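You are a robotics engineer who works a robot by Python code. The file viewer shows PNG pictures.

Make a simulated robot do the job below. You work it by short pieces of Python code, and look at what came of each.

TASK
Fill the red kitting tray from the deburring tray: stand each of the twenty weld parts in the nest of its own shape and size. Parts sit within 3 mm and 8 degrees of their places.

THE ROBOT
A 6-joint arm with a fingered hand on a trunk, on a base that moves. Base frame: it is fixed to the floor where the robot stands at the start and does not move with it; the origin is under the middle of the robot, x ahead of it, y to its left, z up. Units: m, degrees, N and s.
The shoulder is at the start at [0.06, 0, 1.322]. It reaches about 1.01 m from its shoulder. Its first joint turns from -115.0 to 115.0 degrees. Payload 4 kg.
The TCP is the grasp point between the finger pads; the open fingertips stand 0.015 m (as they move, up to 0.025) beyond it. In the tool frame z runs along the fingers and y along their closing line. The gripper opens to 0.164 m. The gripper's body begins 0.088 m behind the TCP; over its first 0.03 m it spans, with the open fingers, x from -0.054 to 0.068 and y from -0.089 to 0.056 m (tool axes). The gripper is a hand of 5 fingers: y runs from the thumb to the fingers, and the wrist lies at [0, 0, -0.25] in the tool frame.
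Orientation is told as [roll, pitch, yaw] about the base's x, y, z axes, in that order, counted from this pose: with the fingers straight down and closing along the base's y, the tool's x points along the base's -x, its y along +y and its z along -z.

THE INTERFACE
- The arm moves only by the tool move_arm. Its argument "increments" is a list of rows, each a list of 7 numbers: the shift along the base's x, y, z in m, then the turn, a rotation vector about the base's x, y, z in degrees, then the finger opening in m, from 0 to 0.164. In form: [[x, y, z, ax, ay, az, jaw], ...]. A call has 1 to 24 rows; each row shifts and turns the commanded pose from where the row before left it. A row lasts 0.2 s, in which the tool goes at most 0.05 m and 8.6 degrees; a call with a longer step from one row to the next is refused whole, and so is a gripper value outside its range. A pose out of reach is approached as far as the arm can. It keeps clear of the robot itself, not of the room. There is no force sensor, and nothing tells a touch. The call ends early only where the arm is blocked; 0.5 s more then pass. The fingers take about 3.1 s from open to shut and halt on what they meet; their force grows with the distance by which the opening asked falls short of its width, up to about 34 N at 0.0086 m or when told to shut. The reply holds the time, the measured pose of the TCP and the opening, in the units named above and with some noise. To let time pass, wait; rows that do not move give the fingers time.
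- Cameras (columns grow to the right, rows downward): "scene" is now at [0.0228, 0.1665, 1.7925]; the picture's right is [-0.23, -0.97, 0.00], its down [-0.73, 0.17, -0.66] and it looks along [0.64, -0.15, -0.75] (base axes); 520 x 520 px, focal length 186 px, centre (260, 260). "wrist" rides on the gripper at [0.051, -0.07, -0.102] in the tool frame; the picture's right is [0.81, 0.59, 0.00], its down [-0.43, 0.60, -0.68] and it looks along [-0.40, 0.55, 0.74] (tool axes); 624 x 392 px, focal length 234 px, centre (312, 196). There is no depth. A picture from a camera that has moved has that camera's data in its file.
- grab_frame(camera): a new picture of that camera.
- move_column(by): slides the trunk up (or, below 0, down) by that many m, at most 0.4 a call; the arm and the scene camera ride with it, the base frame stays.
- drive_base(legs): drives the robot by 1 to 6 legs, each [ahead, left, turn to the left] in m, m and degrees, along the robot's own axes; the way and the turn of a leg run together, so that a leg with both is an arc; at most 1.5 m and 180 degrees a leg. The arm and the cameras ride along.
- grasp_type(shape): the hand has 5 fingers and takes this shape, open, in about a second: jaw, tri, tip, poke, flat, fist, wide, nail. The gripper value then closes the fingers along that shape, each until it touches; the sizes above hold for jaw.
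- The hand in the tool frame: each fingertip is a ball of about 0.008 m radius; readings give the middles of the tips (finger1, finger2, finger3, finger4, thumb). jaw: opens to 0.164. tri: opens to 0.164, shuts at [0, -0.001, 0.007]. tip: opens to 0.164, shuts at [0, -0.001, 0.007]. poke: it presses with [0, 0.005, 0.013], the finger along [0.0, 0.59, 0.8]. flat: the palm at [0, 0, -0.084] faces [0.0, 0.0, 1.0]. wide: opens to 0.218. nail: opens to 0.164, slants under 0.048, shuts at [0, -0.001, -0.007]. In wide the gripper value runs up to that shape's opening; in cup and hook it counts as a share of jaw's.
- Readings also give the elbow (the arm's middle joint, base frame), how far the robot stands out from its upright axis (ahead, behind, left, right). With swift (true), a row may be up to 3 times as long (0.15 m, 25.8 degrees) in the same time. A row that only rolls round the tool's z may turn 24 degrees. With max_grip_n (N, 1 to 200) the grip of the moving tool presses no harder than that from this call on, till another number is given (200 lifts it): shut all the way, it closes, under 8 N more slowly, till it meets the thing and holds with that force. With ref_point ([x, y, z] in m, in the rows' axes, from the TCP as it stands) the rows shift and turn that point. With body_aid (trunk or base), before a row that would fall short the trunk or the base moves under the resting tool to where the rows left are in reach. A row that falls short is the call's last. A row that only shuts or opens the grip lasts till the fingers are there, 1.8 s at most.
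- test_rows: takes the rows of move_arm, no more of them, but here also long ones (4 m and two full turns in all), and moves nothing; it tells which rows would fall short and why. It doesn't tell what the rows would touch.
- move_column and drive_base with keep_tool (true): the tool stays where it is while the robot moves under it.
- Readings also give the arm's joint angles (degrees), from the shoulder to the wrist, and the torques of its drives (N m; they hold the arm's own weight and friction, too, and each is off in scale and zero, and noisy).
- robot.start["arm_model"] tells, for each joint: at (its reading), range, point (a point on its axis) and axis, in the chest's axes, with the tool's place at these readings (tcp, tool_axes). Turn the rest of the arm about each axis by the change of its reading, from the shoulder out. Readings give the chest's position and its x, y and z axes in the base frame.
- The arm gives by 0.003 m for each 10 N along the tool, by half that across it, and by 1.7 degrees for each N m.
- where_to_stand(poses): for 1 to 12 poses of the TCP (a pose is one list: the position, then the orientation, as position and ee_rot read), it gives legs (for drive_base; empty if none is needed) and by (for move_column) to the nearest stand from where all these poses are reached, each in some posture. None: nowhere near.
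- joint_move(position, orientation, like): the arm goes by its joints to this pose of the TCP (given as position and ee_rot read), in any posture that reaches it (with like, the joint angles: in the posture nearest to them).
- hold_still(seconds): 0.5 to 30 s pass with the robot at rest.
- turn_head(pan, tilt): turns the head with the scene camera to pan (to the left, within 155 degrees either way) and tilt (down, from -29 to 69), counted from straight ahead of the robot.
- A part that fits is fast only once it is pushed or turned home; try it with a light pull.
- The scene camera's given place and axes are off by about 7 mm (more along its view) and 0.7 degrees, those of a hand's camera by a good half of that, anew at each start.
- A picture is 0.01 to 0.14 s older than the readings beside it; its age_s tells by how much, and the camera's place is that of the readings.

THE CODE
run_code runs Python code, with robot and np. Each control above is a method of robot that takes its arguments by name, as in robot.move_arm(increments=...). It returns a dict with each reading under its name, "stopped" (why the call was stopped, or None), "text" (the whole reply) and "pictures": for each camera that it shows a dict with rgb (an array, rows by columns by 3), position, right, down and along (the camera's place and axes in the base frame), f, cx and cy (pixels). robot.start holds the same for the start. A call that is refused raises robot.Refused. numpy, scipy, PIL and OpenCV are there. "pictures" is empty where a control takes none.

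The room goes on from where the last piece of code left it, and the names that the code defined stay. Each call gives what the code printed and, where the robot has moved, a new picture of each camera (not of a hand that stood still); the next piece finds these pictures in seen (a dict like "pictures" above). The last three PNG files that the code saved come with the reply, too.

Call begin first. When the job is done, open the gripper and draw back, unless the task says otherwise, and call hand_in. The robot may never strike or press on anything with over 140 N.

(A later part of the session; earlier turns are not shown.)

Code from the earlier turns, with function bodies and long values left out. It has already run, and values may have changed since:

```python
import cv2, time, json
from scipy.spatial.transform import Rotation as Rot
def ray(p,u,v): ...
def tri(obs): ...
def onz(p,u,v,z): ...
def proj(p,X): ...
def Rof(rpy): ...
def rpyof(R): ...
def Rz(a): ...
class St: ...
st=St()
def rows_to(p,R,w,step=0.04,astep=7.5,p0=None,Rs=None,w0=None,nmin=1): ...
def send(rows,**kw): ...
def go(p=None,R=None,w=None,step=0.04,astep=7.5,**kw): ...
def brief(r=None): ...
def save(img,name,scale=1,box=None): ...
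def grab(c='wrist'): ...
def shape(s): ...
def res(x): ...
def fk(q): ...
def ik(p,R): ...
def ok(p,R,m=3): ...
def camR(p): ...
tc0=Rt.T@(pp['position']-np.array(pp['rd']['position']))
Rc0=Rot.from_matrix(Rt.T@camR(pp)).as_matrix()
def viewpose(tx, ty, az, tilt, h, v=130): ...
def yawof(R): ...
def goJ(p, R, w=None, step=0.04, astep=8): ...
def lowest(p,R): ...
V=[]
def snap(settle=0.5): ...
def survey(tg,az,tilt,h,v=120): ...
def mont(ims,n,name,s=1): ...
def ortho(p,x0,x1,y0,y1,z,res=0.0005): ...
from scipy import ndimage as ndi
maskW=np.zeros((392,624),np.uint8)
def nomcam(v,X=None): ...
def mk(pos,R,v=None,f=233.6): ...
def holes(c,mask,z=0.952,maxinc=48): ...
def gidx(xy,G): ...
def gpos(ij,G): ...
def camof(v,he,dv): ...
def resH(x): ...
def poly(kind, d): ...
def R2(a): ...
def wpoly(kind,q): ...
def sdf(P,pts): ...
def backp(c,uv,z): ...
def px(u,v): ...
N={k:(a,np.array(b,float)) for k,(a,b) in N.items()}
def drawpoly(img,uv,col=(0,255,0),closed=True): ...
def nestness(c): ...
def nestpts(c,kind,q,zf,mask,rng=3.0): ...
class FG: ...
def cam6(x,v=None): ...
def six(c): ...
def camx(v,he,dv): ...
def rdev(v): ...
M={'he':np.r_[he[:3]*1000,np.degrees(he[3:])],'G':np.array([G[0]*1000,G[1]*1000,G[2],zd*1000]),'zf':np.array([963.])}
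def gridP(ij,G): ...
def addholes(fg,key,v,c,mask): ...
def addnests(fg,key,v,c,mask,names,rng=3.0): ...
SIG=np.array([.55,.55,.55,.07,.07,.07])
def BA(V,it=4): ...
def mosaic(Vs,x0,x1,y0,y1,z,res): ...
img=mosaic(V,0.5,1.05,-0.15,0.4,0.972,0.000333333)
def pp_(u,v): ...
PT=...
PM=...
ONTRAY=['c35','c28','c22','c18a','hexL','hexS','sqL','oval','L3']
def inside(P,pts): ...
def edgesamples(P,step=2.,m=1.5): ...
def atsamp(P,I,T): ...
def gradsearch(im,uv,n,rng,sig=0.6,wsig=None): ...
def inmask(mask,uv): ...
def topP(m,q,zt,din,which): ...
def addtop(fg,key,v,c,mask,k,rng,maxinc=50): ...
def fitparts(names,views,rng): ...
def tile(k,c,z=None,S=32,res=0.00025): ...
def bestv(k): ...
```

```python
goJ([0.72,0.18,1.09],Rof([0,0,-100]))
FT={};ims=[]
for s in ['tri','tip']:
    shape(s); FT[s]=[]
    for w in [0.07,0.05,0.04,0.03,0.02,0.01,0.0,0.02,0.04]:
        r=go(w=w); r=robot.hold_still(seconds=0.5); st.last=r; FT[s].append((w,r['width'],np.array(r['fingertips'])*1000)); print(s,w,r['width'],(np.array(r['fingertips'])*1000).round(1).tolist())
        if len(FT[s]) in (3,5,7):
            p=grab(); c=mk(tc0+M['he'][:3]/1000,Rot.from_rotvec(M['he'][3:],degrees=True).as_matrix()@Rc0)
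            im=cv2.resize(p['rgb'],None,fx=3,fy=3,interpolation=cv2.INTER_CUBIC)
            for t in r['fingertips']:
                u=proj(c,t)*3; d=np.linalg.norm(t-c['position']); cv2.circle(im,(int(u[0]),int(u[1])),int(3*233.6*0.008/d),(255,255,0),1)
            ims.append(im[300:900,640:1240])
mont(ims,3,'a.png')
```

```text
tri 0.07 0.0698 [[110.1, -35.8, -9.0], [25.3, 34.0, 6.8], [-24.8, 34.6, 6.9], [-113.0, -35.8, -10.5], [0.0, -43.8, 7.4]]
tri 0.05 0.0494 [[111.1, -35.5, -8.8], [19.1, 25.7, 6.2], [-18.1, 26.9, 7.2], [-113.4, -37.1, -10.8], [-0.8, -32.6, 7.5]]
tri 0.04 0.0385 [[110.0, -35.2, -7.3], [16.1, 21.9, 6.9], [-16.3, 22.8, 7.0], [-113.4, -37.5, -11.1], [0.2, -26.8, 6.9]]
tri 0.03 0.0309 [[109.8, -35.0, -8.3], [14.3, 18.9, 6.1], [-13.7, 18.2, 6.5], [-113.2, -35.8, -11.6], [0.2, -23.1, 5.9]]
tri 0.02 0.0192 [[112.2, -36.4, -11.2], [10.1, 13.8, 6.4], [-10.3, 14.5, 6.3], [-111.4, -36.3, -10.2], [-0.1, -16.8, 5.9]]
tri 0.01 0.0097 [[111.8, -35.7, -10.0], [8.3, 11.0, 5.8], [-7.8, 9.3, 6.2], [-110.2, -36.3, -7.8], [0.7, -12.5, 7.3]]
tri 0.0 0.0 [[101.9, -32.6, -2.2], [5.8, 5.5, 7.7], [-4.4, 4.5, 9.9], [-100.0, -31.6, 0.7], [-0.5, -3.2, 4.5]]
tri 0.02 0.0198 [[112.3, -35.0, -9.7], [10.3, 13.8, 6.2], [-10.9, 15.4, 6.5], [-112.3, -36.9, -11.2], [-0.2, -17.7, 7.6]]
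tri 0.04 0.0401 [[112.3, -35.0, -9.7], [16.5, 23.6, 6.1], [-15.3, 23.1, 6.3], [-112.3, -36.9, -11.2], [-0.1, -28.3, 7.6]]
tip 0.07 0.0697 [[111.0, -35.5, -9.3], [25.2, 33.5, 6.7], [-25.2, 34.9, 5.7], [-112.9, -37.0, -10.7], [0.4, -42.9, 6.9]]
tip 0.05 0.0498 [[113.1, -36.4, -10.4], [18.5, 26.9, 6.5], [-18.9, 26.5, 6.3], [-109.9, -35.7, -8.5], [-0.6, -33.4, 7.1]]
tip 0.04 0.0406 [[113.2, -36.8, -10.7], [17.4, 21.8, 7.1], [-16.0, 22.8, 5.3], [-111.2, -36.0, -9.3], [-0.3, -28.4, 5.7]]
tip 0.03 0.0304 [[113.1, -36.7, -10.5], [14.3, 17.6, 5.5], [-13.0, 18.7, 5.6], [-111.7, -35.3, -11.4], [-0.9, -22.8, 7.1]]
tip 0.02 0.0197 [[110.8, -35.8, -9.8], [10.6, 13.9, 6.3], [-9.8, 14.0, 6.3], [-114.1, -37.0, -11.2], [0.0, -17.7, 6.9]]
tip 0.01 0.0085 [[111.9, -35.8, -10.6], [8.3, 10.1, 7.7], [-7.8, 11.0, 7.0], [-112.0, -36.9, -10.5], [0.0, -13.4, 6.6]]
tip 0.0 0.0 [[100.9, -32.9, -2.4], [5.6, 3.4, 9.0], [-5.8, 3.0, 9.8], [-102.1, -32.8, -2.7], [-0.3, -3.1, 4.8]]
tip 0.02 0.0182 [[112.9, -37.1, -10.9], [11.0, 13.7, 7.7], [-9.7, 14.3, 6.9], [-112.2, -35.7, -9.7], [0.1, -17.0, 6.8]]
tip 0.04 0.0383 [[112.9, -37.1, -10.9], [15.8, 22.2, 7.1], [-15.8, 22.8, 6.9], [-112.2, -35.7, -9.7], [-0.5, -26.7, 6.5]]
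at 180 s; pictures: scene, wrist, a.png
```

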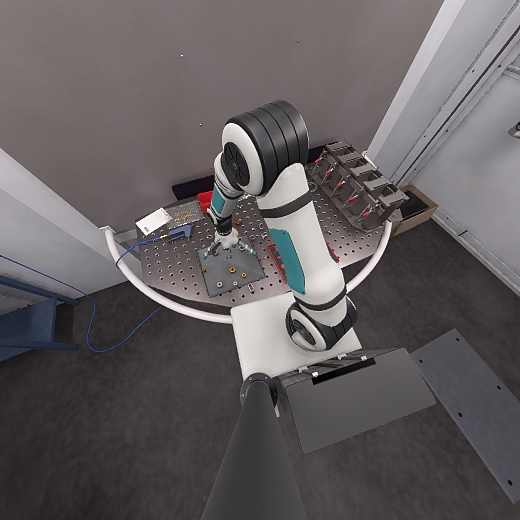

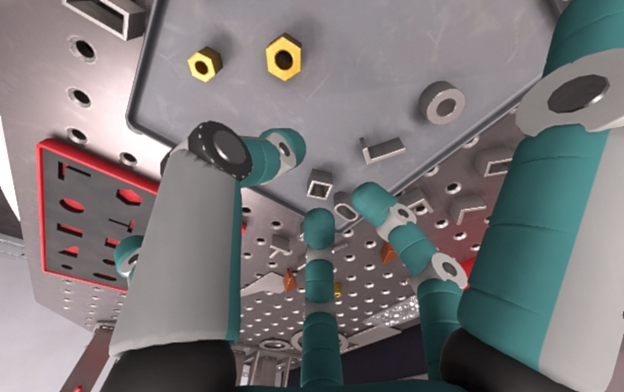

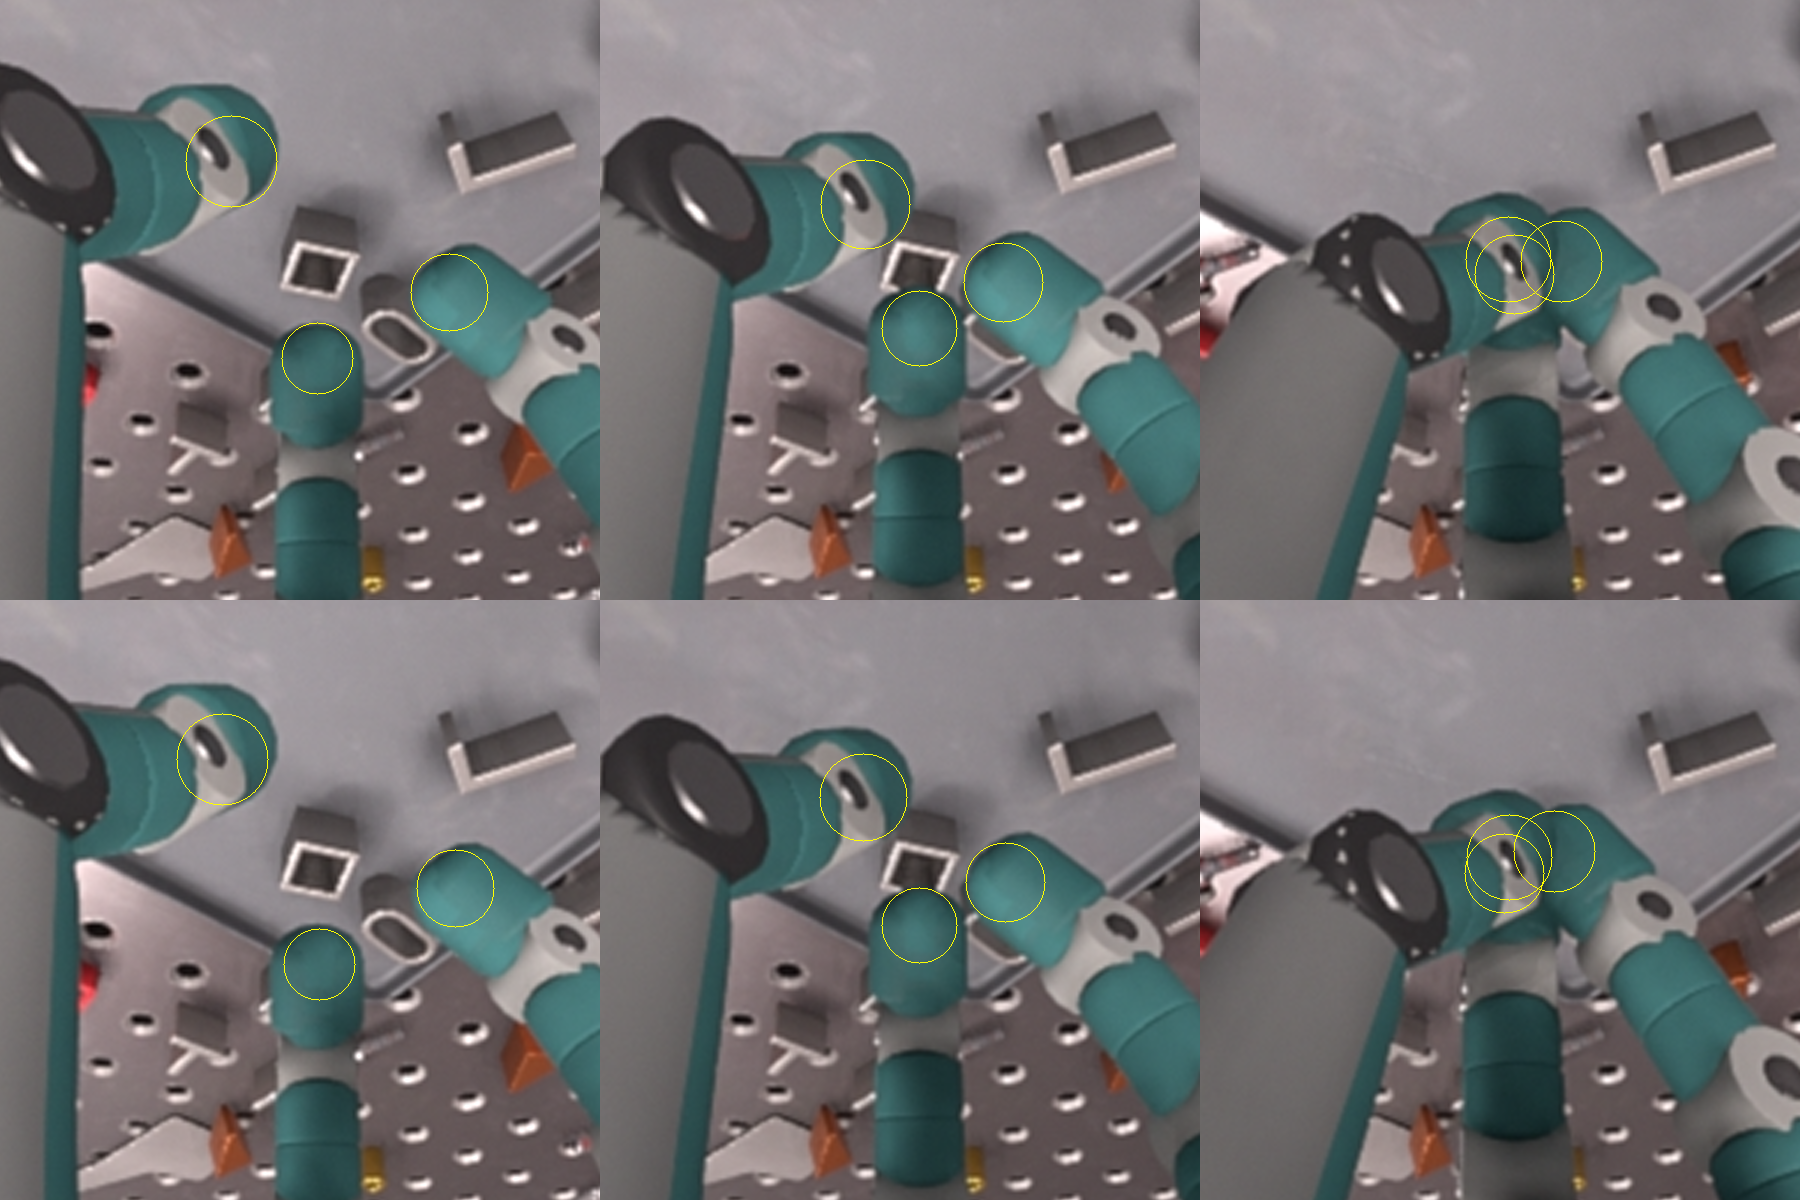

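```python
def camT(): return mk(tc0+M['he'][:3]/1000,Rot.from_rotvec(M['he'][3:],degrees=True).as_matrix()@Rc0)
c=camT()
def inplane(u,v,az,off=0):
    o,d=ray(c,u,v); n=np.array([-np.sin(np.radians(az)),np.cos(np.radians(az)),0]); X=o+d*((off-o@n)/(d@n)); return (X@np.array([np.cos(np.radians(az)),np.sin(np.radians(az)),0])*1000).round(1),(X[2]*1000).round(1)
print('f2 DIP cap',inplane(403,213,54,-0.009),'PIP cap',inplane(449,268,54,-0.010))
print('thumb DIP cap',inplane(284,149,-90,0.009),'PIP cap',inplane(228,153,-90,0.011))
goJ([0.70,-0.2,1.03],Rof([0,0,-100]))
maskT=np.zeros((392,624),np.uint8)
cv2.fillPoly(maskT,[np.array([(0,0),(540,0),(535,60),(505,110),(495,150),(470,215),(440,222),(415,195),(385,172),(350,172),(335,195),(300,200),(312,150),(295,118),(240,118),(205,112),(165,140),(130,225),(100,240),(0,300)])],1)
def locate(v,mask,nests=None,it=2,useholes=True):
    dv=rdev(v); m=dv.copy()
    for _ in range(it):
        fg=FG(); fg.v={k:M[k] for k in M if isinstance(k,str)}; fg.fix=set(fg.v); fg.v['d']=dv
        c=camx(v,M['he'],dv)
        nh=addholes(fg,'d',v,c,mask) if useholes else 0
        nn=addnests(fg,'d',v,c,mask,nests,2.5) if nests else 0
        fg.add(['d'],lambda dv:(dv-m)/SIG); fg.solve(3,False); dv=fg.v['d']
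    v['dv']=dv; v['c']=camx(v,M['he'],dv); v['n']=(nh,nn); v['sd']=np.sqrt(np.diag(np.linalg.inv(fg.H)))
    v['Rt']=Rot.from_rotvec(dv[3:6],degrees=True).as_matrix()@v['R']; v['pt']=v['tcp']*1000+dv[:3]
    return dv
for d in [(0,0,0),(1,0,0),(1,0,0),(-1,0,0),(0,0.5,0),(0,0.5,0),(0,-1,0),(0,0,-5),(0,0,-5),(0,0,-10),(0,0,20)]:
    go(st.p+np.array(d)/1000); v=snap(); dv=locate(v,maskT,N); print(d,dv.round(2),rdev(v).round(1),v['n'],v['sd'][:3].round(2))
```

```text
f2 DIP cap (np.float64(43.4), np.float64(-9.0)) PIP cap (np.float64(56.0), np.float64(-39.8))
thumb DIP cap (np.float64(39.3), np.float64(-14.0)) PIP cap (np.float64(59.0), np.float64(-44.6))
(0, 0, 0) [ 2.76  0.31 -3.82  0.24  0.12 -0.15] [ 2.7 -0.1 -3.6  0.2  0.2 -0.1] (1, 10) [0.09 0.09 0.08]
(1, 0, 0) [ 2.84  0.33 -3.64  0.23  0.13 -0.16] [ 3.5  0.2 -3.6  0.2  0.2 -0.1] (1, 9) [0.09 0.09 0.08]
(1, 0, 0) [ 2.17  0.79 -2.61  0.23  0.13 -0.15] [ 2.1  0.4 -2.5  0.2  0.2 -0.1] (1, 9) [0.09 0.09 0.08]
(-1, 0, 0) [ 2.29  1.3  -2.37  0.22  0.11 -0.15] [ 1.9  1.5 -1.4  0.2  0.2 -0.1] (1, 10) [0.09 0.09 0.08]
(0, 0.5, 0) [ 2.21  0.36 -2.02  0.24  0.12 -0.15] [ 2.2 -0.3 -1.7  0.2  0.2 -0.1] (1, 10) [0.09 0.09 0.08]
(0, 0.5, 0) [ 2.48  0.73 -2.24  0.24  0.13 -0.16] [ 2.3 -0.5 -1.7  0.2  0.2 -0.1] (1, 10) [0.09 0.09 0.08]
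(0, -1, 0) [ 2.35  1.02 -2.02  0.23  0.12 -0.15] [ 3.1  1.6 -1.8  0.2  0.2 -0.1] (1, 10) [0.09 0.09 0.08]
(0, 0, -5) [ 2.36  1.29 -1.85  0.23  0.12 -0.15] [ 1.6  1.4 -1.5  0.2  0.2 -0.1] (1, 10) [0.08 0.08 0.08]
(0, 0, -5) [ 2.64  1.85 -2.99  0.23  0.14 -0.13] [ 2.4  1.8 -3.   0.2  0.2 -0.1] (0, 9) [0.09 0.09 0.1 ]
(0, 0, -10) [ 3.65  1.87 -2.64  0.23  0.12 -0.13] [ 2.3  1.5 -1.6  0.2  0.2 -0.1] (0, 8) [0.09 0.09 0.11]
(0, 0, 20) [ 3.71  2.29 -2.31  0.23  0.12 -0.16] [ 4.2  1.8 -1.9  0.2  0.2 -0.1] (1, 10) [0.09 0.09 0.08]
at 195 s; pictures: scene, wrist
```

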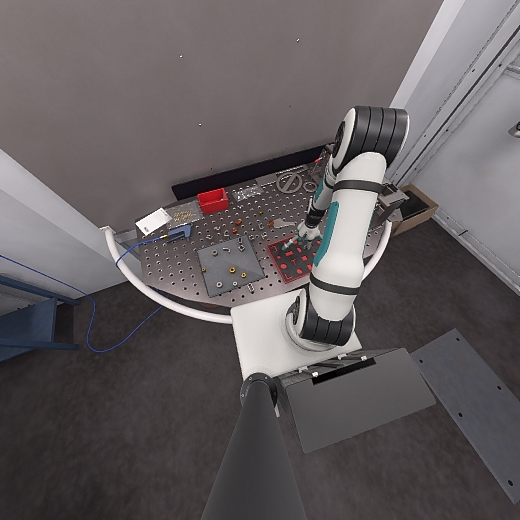

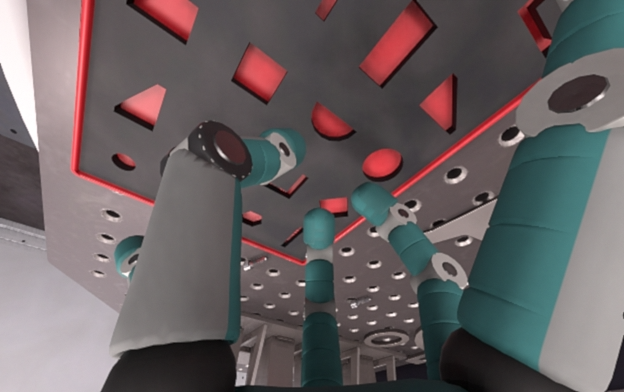

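```python
for k in N: print(k,M['n'+k].round(2))
def ntile(k,c,S=32):
    q=M['n'+k]; o=ortho(c,(q[0]-S)/1000,(q[0]+S)/1000-1e-9,(q[1]-S)/1000,(q[1]+S)/1000-1e-9,M['zf'][0]/1000,0.0002)[:320,:320].copy()
    P=wpoly(N[k][0],q); drawpoly(o,np.c_[(q[1]+S-P[:,1]),(q[0]+S-P[:,0])]*5); return o
def ptile(k,c,S=32,z=None,draw=True):
    q=M['p'+k]; o=ortho(c,(q[0]-S)/1000,(q[0]+S)/1000-1e-9,(q[1]-S)/1000,(q[1]+S)/1000-1e-9,(z or M['z'+k][0])/1000,0.0002)[:320,:320].copy()
    P=wpoly(PM[k]['kind'],q)
    if draw: drawpoly(o,np.c_[(q[1]+S-P[:,1]),(q[0]+S-P[:,0])]*5)
    return o
ims=[ntile('U',V[i]['c']) for i in (3,19,26,0,31)]+[ntile('triA',V[i]['c']) for i in (3,19,26)]+[ntile('triB',V[i]['c']) for i in (1,21)]
ims+=[ptile('triA',V[i]['c'],draw=False) for i in (6,16,32,33,34)]+[ptile('triB',V[i]['c'],draw=False) for i in (4,17,18,28,31)]
mont(ims,5,'a.png')
mont([ortho(V[i]['c'],0.80,0.90,0.02,0.12,z,0.0004)[:250,:250] for z in (0.957,0.962) for i in (4,14,16,29,34)],5,'b.png')
```

```text
U [746.85 -55.53  97.06  37.45  23.18   6.39]
triA [ 751.62 -120.93    7.23   45.91   28.64]
c35 [ 762.58 -179.19   -2.41   33.65]
sqS [ 770.39 -241.06   52.16   26.68]
L3 [ 778.3  -303.01  -82.52   41.26   21.59    6.42]
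c18a [689.39 -62.83   2.86  17.46]
rectL [ 697.3  -124.65   97.16   41.39   21.67]
half [ 705.09 -186.43  -82.65   37.06   19.46]
L2 [ 713.14 -248.48   97.31   31.34   31.1     6.3 ]
hexS [ 720.83 -310.24    7.16   20.58]
hexL [631.92 -70.07  37.25  28.31]
T [ 639.75 -131.97  187.38   31.02   31.23    6.34]
sqL [ 647.65 -193.78    7.29   26.56]
c22 [ 655.52 -255.68   -9.92   21.38]
oval [ 663.34 -317.56    7.44   39.06   21.62]
L1 [574.19 -77.26 -82.93  31.13  31.06   6.44]
c28 [ 582.34 -139.23    5.14   27.5 ]
rectS [ 590.15 -201.06    7.29   31.58   21.65]
triB [ 601.69 -265.77   96.91   46.69   28.52]
c18b [ 605.79 -324.9     8.33   17.28]
at 195 s; pictures: a.png, b.png
```

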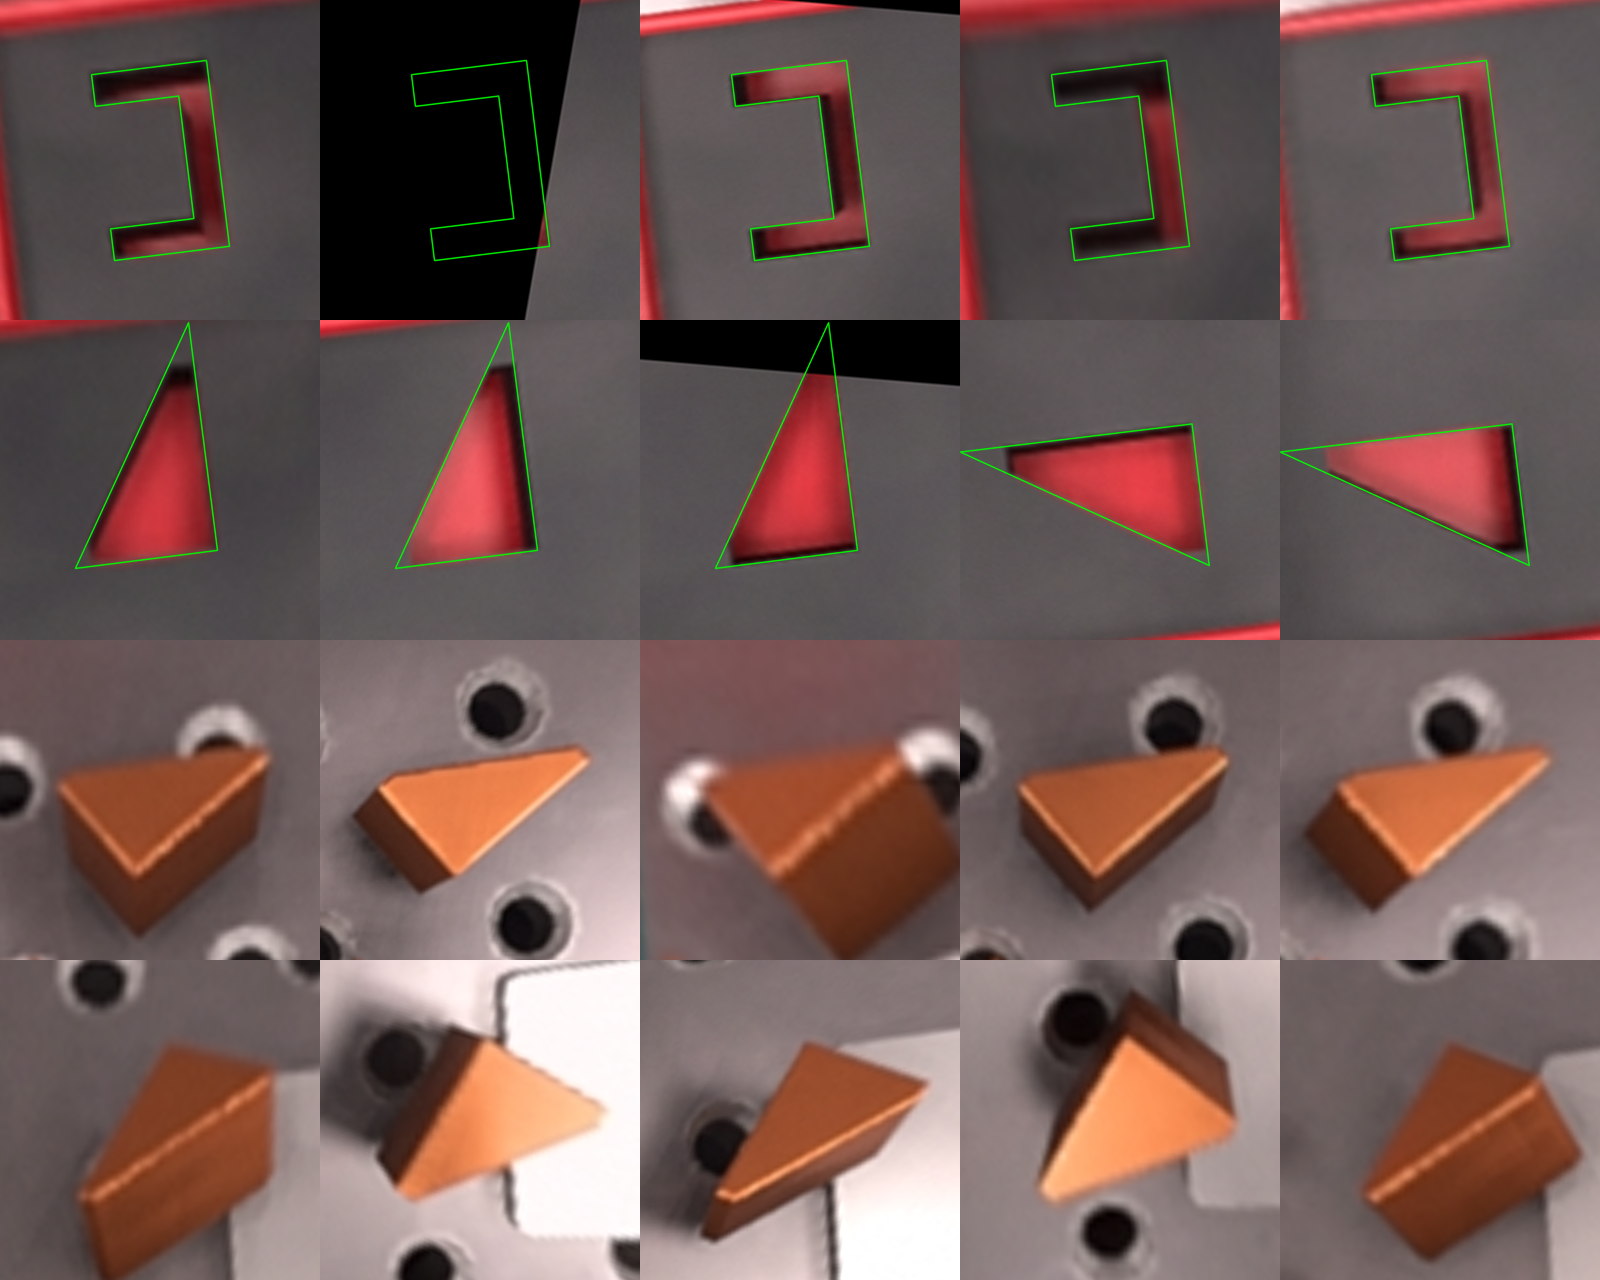

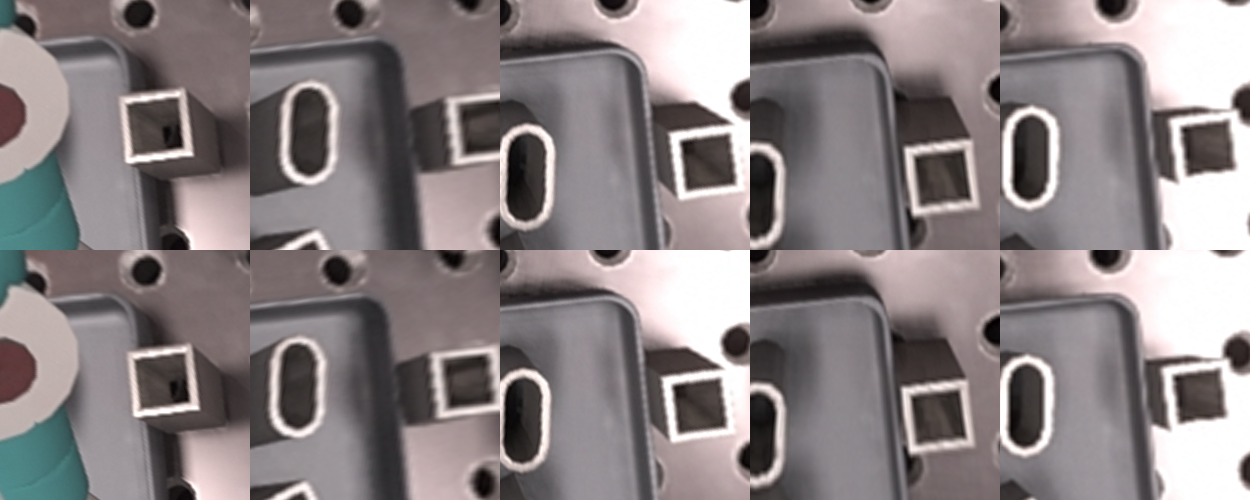

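```python
_poly=poly
def poly(kind,d):
    if kind=='gus': a,b,c1,c2=d; return np.array([[0,0],[a,0],[a,c1],[c2,b],[0,b]])-np.array([a,b])/2
    return _poly(kind,d)
_es=edgesamples
for k in ('triA','triB'):
    q=M['n'+k]; corner=wpoly('tri',q)[0]; M['n'+k]=np.r_[corner+R2(q[2])@[18.7,12.7],q[2],37.4,25.4,5,5]; N[k]=('gus',M['n'+k].copy())
    q=M['p'+k]; corner=wpoly('tri',q)[0]; M['p'+k]=np.r_[corner+R2(q[2])@[18,12],q[2],36,24,4,4]; PM[k]['kind']='gus'
fg=BA(V,2)
for i,v in enumerate(V): v['c']=camx(v,M['he'],M[i])
for rng in (2.5,2,1.5): fitparts(['triA','triB'],range(len(V)),rng)
fitparts(PM,range(len(V)),1.5)
for k in ('triA','triB'): print(k,M['n'+k],M['p'+k],M['z'+k])
ims=[ntile('triA',V[i]['c']) for i in (3,19,26)]+[ntile('triB',V[i]['c']) for i in (1,21)]
ims+=[ptile('triA',V[i]['c']) for i in (6,16,32,33,34)]+[ptile('triB',V[i]['c']) for i in (4,17,18,28,31)]
mont(ims,5,'a.png')
```

```text
cost 930.2 step 0.6
cost 899.5 step 0.164
triA [ 754.6758 -117.4267    7.2624   37.5774   25.2754    5.2026    5.5138] [976.845   96.902  -49.1921  35.2736  23.3263   3.7365   3.8974] [973.1853]
triB [ 598.1274 -263.0385   96.9211   37.4488   25.4631    5.6738    5.1216] [912.846  -83.3974 149.4728  36.1868  23.1833   4.2091   4.1548] [973.5588]
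at 195 s; pictures: a.png
```

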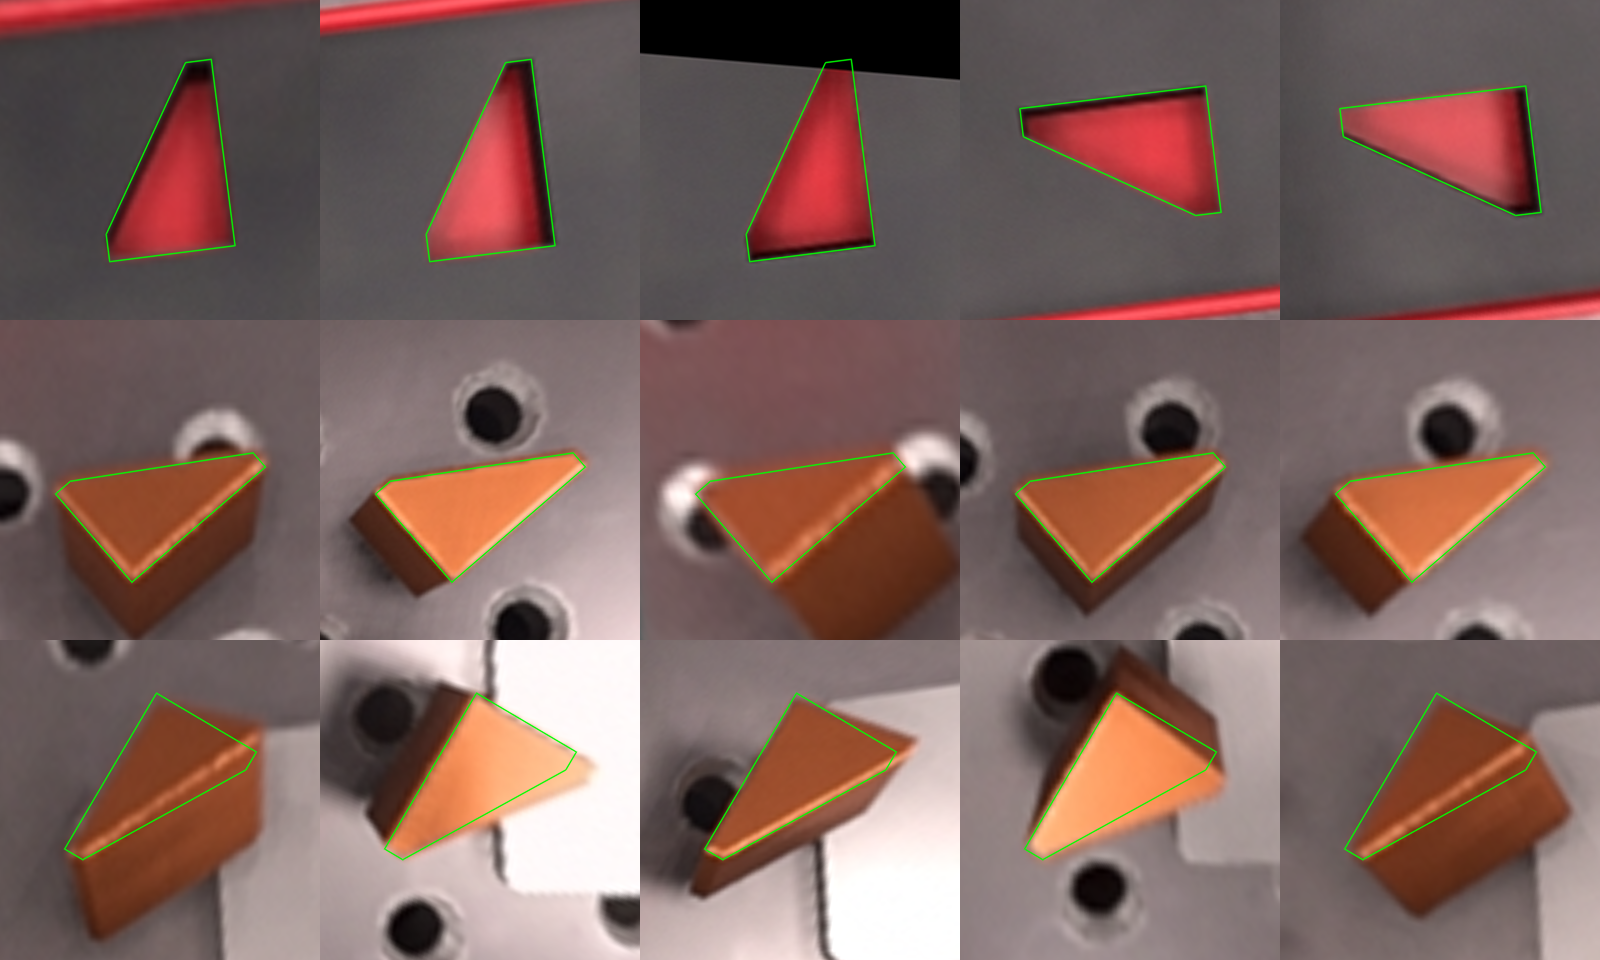

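```python
DIM={'U':[36,22,5],'triA':[36,24,4,4],'triB':[36,24,4,4],'c35':[32],'c28':[26],'c22':[20],'c18a':[16],'c18b':[16],'hexL':[27],'hexS':[19],'sqL':[25],'sqS':[25],'rectL':[40,20],'rectS':[30,20],'oval':[37.6,20],'half':[36,18],'L1':[30,30,5],'L2':[30,30,5],'L3':[40,20,5],'T':[30,30,5]}
HP=24.
def lpoly(k): return poly(PM[k]['kind'],DIM[k])
def ipoly(k): return None if not PM[k]['inner'] else poly(PM[k]['inner'][0],M['i'+k])
def modeledges(k,camloc,h=None):
    # sample points, tangents, class (0 top,1 inner top,2 bottom,3 upright) in the part frame, seen from camloc
    h=HP if h is None else h; P=lpoly(k); X=[];T=[];C=[]
    def ring(P,z,cl,ins=0):
        I,t=edgesamples(P,1.5,1.2); a=atsamp(P,I,t); e=(np.roll(P,-1,0)-P)[I]; e/=np.linalg.norm(e,axis=1)[:,None]
        X.append(np.c_[a,np.full(len(a),z)]);T.append(np.c_[e,np.zeros(len(a))]);C.append(np.full(len(a),cl))
    ring(P,h,0); ring(P,0,2)
    if ipoly(k) is not None: ring(ipoly(k),h,1)
    E=np.roll(P,-1,0)-P; n=np.c_[E[:,1],-E[:,0]]; n/=np.linalg.norm(n,axis=1)[:,None]
    fc=((camloc[:2]-P)*n).sum(1)>0
    for i in range(len(P)):
        sharp=n[i]@n[i-1]<0.9
        if fc[i]!=fc[i-1] or (sharp and fc[i]):
            zs=np.arange(2,h-1,2.); X.append(np.c_[np.tile(P[i],(len(zs),1)),zs]);T.append(np.tile([0,0,1.],(len(zs),1)));C.append(np.full(len(zs),3))
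    X=np.vstack(X);T=np.vstack(T);C=np.concatenate(C)
    d=camloc-X; s=np.linspace(0.04,1,25)[None,:,None]*((h-X[:,2])/d[:,2])[:,None,None]; Q=X[:,None]+d[:,None]*s
    occ=(sdf(P,Q[...,:2].reshape(-1,2)).reshape(len(X),-1)<-0.05).any(1)&(C>=2)
    return X[~occ],T[~occ],C[~occ]
def Rof6(x): return Rot.from_rotvec([x[3],x[4],0],degrees=True).as_matrix()@Rz(x[5])
def fit6(k,x0,cams,sig,rngs=(3,2,1.5),occ=None,fith=False,xp=None,wts=(1,1,1,1),gmin=4):
    # x: position (mm) of the part's mid-height centre, tilt x,y and yaw (deg), in the frame of cams
    x=np.r_[x0,HP].astype(float); xp=np.r_[x0 if xp is None else xp,HP]; sg=np.r_[sig,3 if fith else 1e-3]
    for rng in rngs:
        obs=[]
        for c,mask in cams:
            R=Rof6(x); cl=R.T@(c['position']*1000-x[:3])+[0,0,x[6]/2]; X,T,C=modeledges(k,cl,x[6]); X=X/[1,1,x[6]]-[0,0,.5]
            Xw=((X*[1,1,x[6]])@R.T+x[:3])/1000; uv=proj(c,Xw); t=proj(c,Xw+T@R.T*1e-4)-uv; t/=np.linalg.norm(t,axis=1)[:,None]+1e-12; n=np.c_[t[:,1],-t[:,0]]
            dd,g=gradsearch(c['rgb'].astype(np.float32),uv,n,rng); good=inmask(mask,uv)&(g>gmin)
            if occ is not None: good&=~occ(Xw,c)
            w=np.minimum(1,g/15)/0.5*np.array(wts)[C]/np.sqrt(len(cams))
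            obs.append((c,X[good],(uv+n*dd[:,None])[good],n[good],w[good],C[good]))
        def fn(x):
            R=Rof6(x); return np.concatenate([((proj(c,((X*[1,1,x[6]])@R.T+x[:3])/1000)-tg)*n).sum(1)*w for c,X,tg,n,w,C in obs])
        fg=FG(); fg.v={'x':x}; fg.add(['x'],fn,1.0/np.sqrt(len(cams))); fg.add(['x'],lambda x:(x-xp)/sg); fg.solve(5,False); x=fg.v['x']
    r=fn(x)/np.concatenate([o[4] for o in obs]); C=np.concatenate([o[5] for o in obs])
    info=dict(sd=np.sqrt(np.diag(np.linalg.inv(fg.H))),n=[int((C==i).sum()) for i in range(4)],med=[float(np.median(np.abs(r[C==i])).round(2)) if (C==i).any() else None for i in range(4)],h=x[6])
    return x[:6],info
def overlay(k,x,c,S=55,sc=5,extra=None,draw=True):
    R=Rof6(x); cl=R.T@(c['position']*1000-x[:3])+[0,0,HP/2]; X,T,C=modeledges(k,cl); uv=proj(c,((X-[0,0,HP/2])@R.T+x[:3])/1000); m=np.round(proj(c,x[:3]/1000)).astype(int)-S
    A=np.array([[sc,0,-m[0]*sc+(sc-1)/2],[0,sc,-m[1]*sc+(sc-1)/2]],float); im=cv2.warpAffine(c['rgb'],A,(2*S*sc,2*S*sc),flags=cv2.INTER_CUBIC)
    if draw:
        for a in (uv-m)*sc-0.5: cv2.circle(im,(int(round(a[0])),int(round(a[1]))),1,(0,255,0),-1)
    for P in (extra or []): drawpoly(im,(proj(c,P)-m)*sc-0.5,(0,255,255))
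    return im
XP={}
for k in PM:
    q=M['p'+k]; x0=np.r_[q[:2],M['z'+k][0]-12,0,0,q[2]]; cams=[(V[i]['c'],maskW) for i in PM[k]['views']]
    if k=='triB': x0[3:5]=[-5,-3]
    x,info=fit6(k,x0,cams,[3,3,3,6,6,5],(4,3,2.5,2,1.5) if k=='triB' else (2.5,2,1.5),fith=True); XP[k]=x; print(k,x.round(1),round(info['h'],1),'top',round(x[2]+info['h']/2,1),info['med'])
mont([overlay('triB',XP['triB'],V[i]['c'],32) for i in PM['triB']['views'][:5]]+[overlay(k,XP[k],V[bestv(k)[2]]['c'],32) for k in ['U','c35','hexL','sqL','L3']],5,'a.png')
```

```text
U [906.8 -22.7 962.    0.   -0.4 -88.8] 22.9 top 973.5 [0.15, None, 0.2, 0.39]
triA [977.5  96.9 961.8   0.1  -0.5 -49.2] 22.3 top 973.0 [0.15, None, 0.07, 0.27]
triB [911.3 -86.5 964.2 -13.8   6.5 149.9] 24.1 top 976.2 [0.19, None, 0.15, 0.42]
c35 [801.4 263.7 966.   -0.1  -0.5  -4.9] 23.2 top 977.6 [0.21, 0.26, 0.14, 0.28]
c28 [612.7 269.7 966.5   0.4   0.1   8.8] 23.4 top 978.2 [0.26, 0.27, 0.19, 0.42]
c22 [596.7 194.8 965.9   0.2  -0.   -6.8] 23.5 top 977.7 [0.22, 0.22, 0.3, 0.34]
c18a [714.1 333.8 966.2   0.1   0.1  -3.6] 22.3 top 977.4 [0.27, 0.3, 0.26, 0.34]
c18b [1010.5  -50.   961.9    0.4   -0.4   -6.4] 23.2 top 973.5 [0.35, 0.25, 0.07, 0.39]
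hexL [674.5 193.1 966.2   0.6  -0.3  14. ] 22.6 top 977.5 [0.27, 0.24, 0.29, 0.48]
hexS [630.7 144.  966.    0.8   0.8  16.1] 22.4 top 977.2 [0.24, 0.24, 0.27, 0.31]
sqL [789.7 117.8 965.9   0.4  -0.2  28.1] 23.1 top 977.5 [0.21, 0.2, 0.23, 0.36]
sqS [843.6  48.5 962.    0.   -0.1   6.8] 22.9 top 973.4 [0.17, 0.13, 0.24, 0.47]
rectL [559.6 125.3 961.7   0.2   0.2  10.6] 23.0 top 973.2 [0.15, 0.2, 0.46, 0.43]
rectS [910.5 276.5 961.9  -0.   -0.4  57. ] 23.1 top 973.4 [0.18, 0.15, 0.16, 0.43]
oval [840.5 115.6 966.    0.   -0.2  -1.8] 23.0 top 977.5 [0.18, 0.17, 0.22, 0.3]
half [ 921.1  126.3  962.     0.6   -0.9 -128.4] 22.5 top 973.3 [0.34, None, 0.17, 0.5]
L1 [906.6 179.1 961.8   0.1  -0.5 -95.2] 22.9 top 973.3 [0.23, None, 0.23, 0.43]
L2 [966.2 222.5 962.    0.   -0.5 -33.5] 23.0 top 973.5 [0.17, None, 0.22, 0.39]
L3 [798.6 200.6 965.6  -0.8  -0.3  66.9] 23.1 top 977.1 [0.21, None, 0.11, 0.37]
T [834.2 -23.5 962.1  -0.1  -0.2 -81.8] 22.9 top 973.5 [0.15, None, 0.16, 0.41]
at 195 s; pictures: a.png
```

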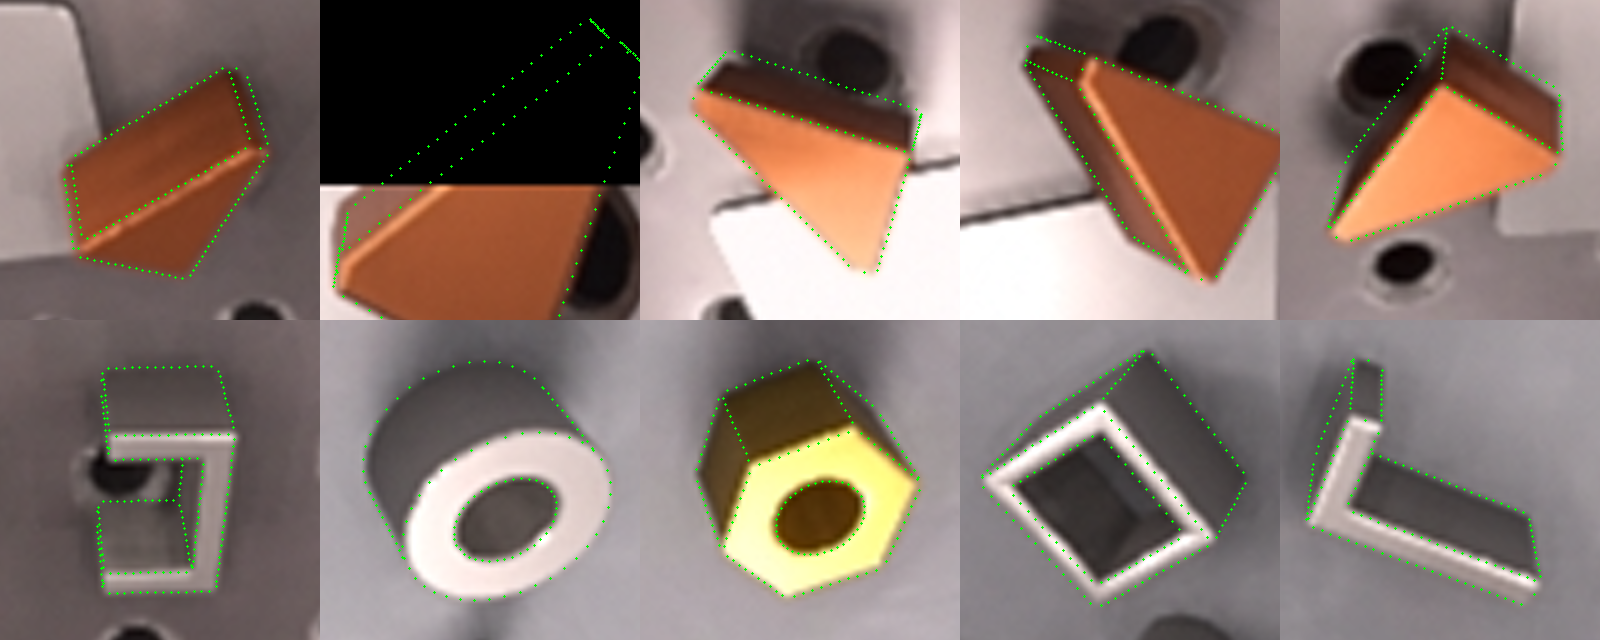

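```python
HP=23.
FA=np.array([-90.,54,126]); FD=np.c_[np.cos(np.radians(FA)),np.sin(np.radians(FA))]   # thumb, finger2, finger3 in tool x,y
def fdirs(yaw): return (FD*[-1,1])@R2(yaw).T    # in the plan (seen from above) for a hand at this yaw
def centroid(P):
    Q=np.roll(P,-1,0);cr=P[:,0]*Q[:,1]-Q[:,0]*P[:,1]; return ((P+Q)*cr[:,None]).sum(0)/(3*cr.sum())
def enumgrasps(k):
    P=lpoly(k); g=np.arange(-60,60.01,0.25); XX,YY=np.meshgrid(g,g,indexing='ij'); pts=np.c_[XX.ravel(),YY.ravel()]
    D=np.concatenate([sdf(P,pts[i:i+20000]) for i in range(0,len(pts),20000)]).reshape(XX.shape); Gx,Gy=np.gradient(ndi.gaussian_filter(D,1),0.25)
    lk=lambda A,p:ndi.map_coordinates(A,[(p[...,0]+60)*4,(p[...,1]+60)*4],order=1,mode='nearest')
    cs=np.stack(np.meshgrid(np.arange(-18,18.1,0.5),np.arange(-18,18.1,0.5),indexing='ij'),-1).reshape(-1,2); out=[]; com=centroid(P)
    if PM[k]['kind']=='circ': cs=np.zeros((1,2))
    rr=np.arange(42,8,-0.5)
    for th in np.arange(0,360,5.):
        F=fdirs(th); d=lk(D,cs[:,None,None]+F[None,:,None]*rr[None,None,:,None])-8
        hit=(d<0); j=hit.argmax(-1); val=hit.any(-1).all(-1)&(j>0).all(-1)
        j=np.maximum(j,1); d0=np.take_along_axis(d,j[...,None]-1,-1)[...,0]; d1=np.take_along_axis(d,j[...,None],-1)[...,0]
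        r=rr[j-1]-0.5*d0/np.maximum(d0-d1,1e-6); val&=(np.ptp(r,axis=1)<0.9)
        if not val.any(): continue
        c=cs[val];r=r[val]; B=c[:,None]+F[None]*r[...,None]; n=np.stack([lk(Gx,B),lk(Gy,B)],-1); n/=np.linalg.norm(n,axis=-1,keepdims=True)+1e-9
        ang=np.degrees(np.arccos(np.clip((n*F).sum(-1),-1,1))); Cn=B-8*n
        ar=np.abs((Cn[:,1,0]-Cn[:,0,0])*(Cn[:,2,1]-Cn[:,0,1])-(Cn[:,1,1]-Cn[:,0,1])*(Cn[:,2,0]-Cn[:,0,0])); alt=ar/np.linalg.norm(Cn-np.roll(Cn,1,1),axis=-1).max(1)
        E=np.roll(P,-1,0)-P; E/=np.linalg.norm(E,axis=1)[:,None]; sharp=P[(E*np.roll(E,1,0)).sum(1)<0.9]
        cor=np.linalg.norm(Cn[:,:,None]-sharp[None,None],axis=-1).min(-1) if len(sharp) else np.full(r.shape,9.)
        opn=(lk(D,c[:,None]+F[None]*(r.mean(1)[:,None,None]+3.5))-8).min(1)
        cost=ang.max(1)/10+ang.mean(1)/20+ang[:,0]/20+np.maximum(0,16-alt)*0.35+(np.clip(2-cor,0,2)/2*[1.5,.6,.6]).sum(1)+np.linalg.norm(Cn.mean(1)-com,axis=1)*0.08+np.ptp(r,axis=1)*0.5+np.maximum(0,2.5-opn)*3
        for _ in range(3):
            i=cost.argmin()
            if cost[i]>20: break
            out.append(dict(th=th,c=c[i],r=r[i].mean(),cost=cost[i],ang=ang[i],alt=alt[i],cor=cor[i],opn=opn[i])); cost=np.where(np.linalg.norm(c-c[i],axis=1)<4,99,cost)
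    return sorted(out,key=lambda g:g['cost'])
GR={}
for k in PM:
    same=[j for j in GR if DIM[j]==DIM[k] and PM[j]['kind']==PM[k]['kind']]
    GR[k]=GR[same[0]] if same else enumgrasps(k)
def drawgrasp(k,g):
    im=np.full((210,210,3),255,np.uint8); f=lambda P:np.c_[105+P[:,0]*2.6,105-P[:,1]*2.6]
    drawpoly(im,f(lpoly(k)),(0,0,0))
    for i,b in enumerate(f(g['c']+fdirs(g['th'])*g['r'])): cv2.circle(im,(int(b[0]),int(b[1])),21,(255,0,0) if i==0 else (0,0,255),1,cv2.LINE_AA)
    cv2.putText(im,'%s %d c%.1f a%d alt%d'%(k,g['th'],g['cost'],g['ang'].max(),g['alt']),(2,12),0,0.42,(0,100,0)); return im
ims=[]
for k in ['U','triA','hexL','hexS','sqL','rectL','rectS','oval','half','L1','L3','T']:
    sel=[]; sym={'hex':60,'sq':90,'rect':180,'oval':180}.get(PM[k]['kind'],360)
    for g in GR[k]:
        if all(abs((g['th']-h['th']+sym/2)%sym-sym/2)>=min(25,sym/6) for h in sel): sel.append(g)
        if len(sel)==4: break
    ims+=[drawgrasp(k,g) for g in sel]+[np.full((210,210,3),255,np.uint8)]*(4-len(sel))
mont(ims,8,'a.png')
```

```text
at 195 s; pictures: a.png
```

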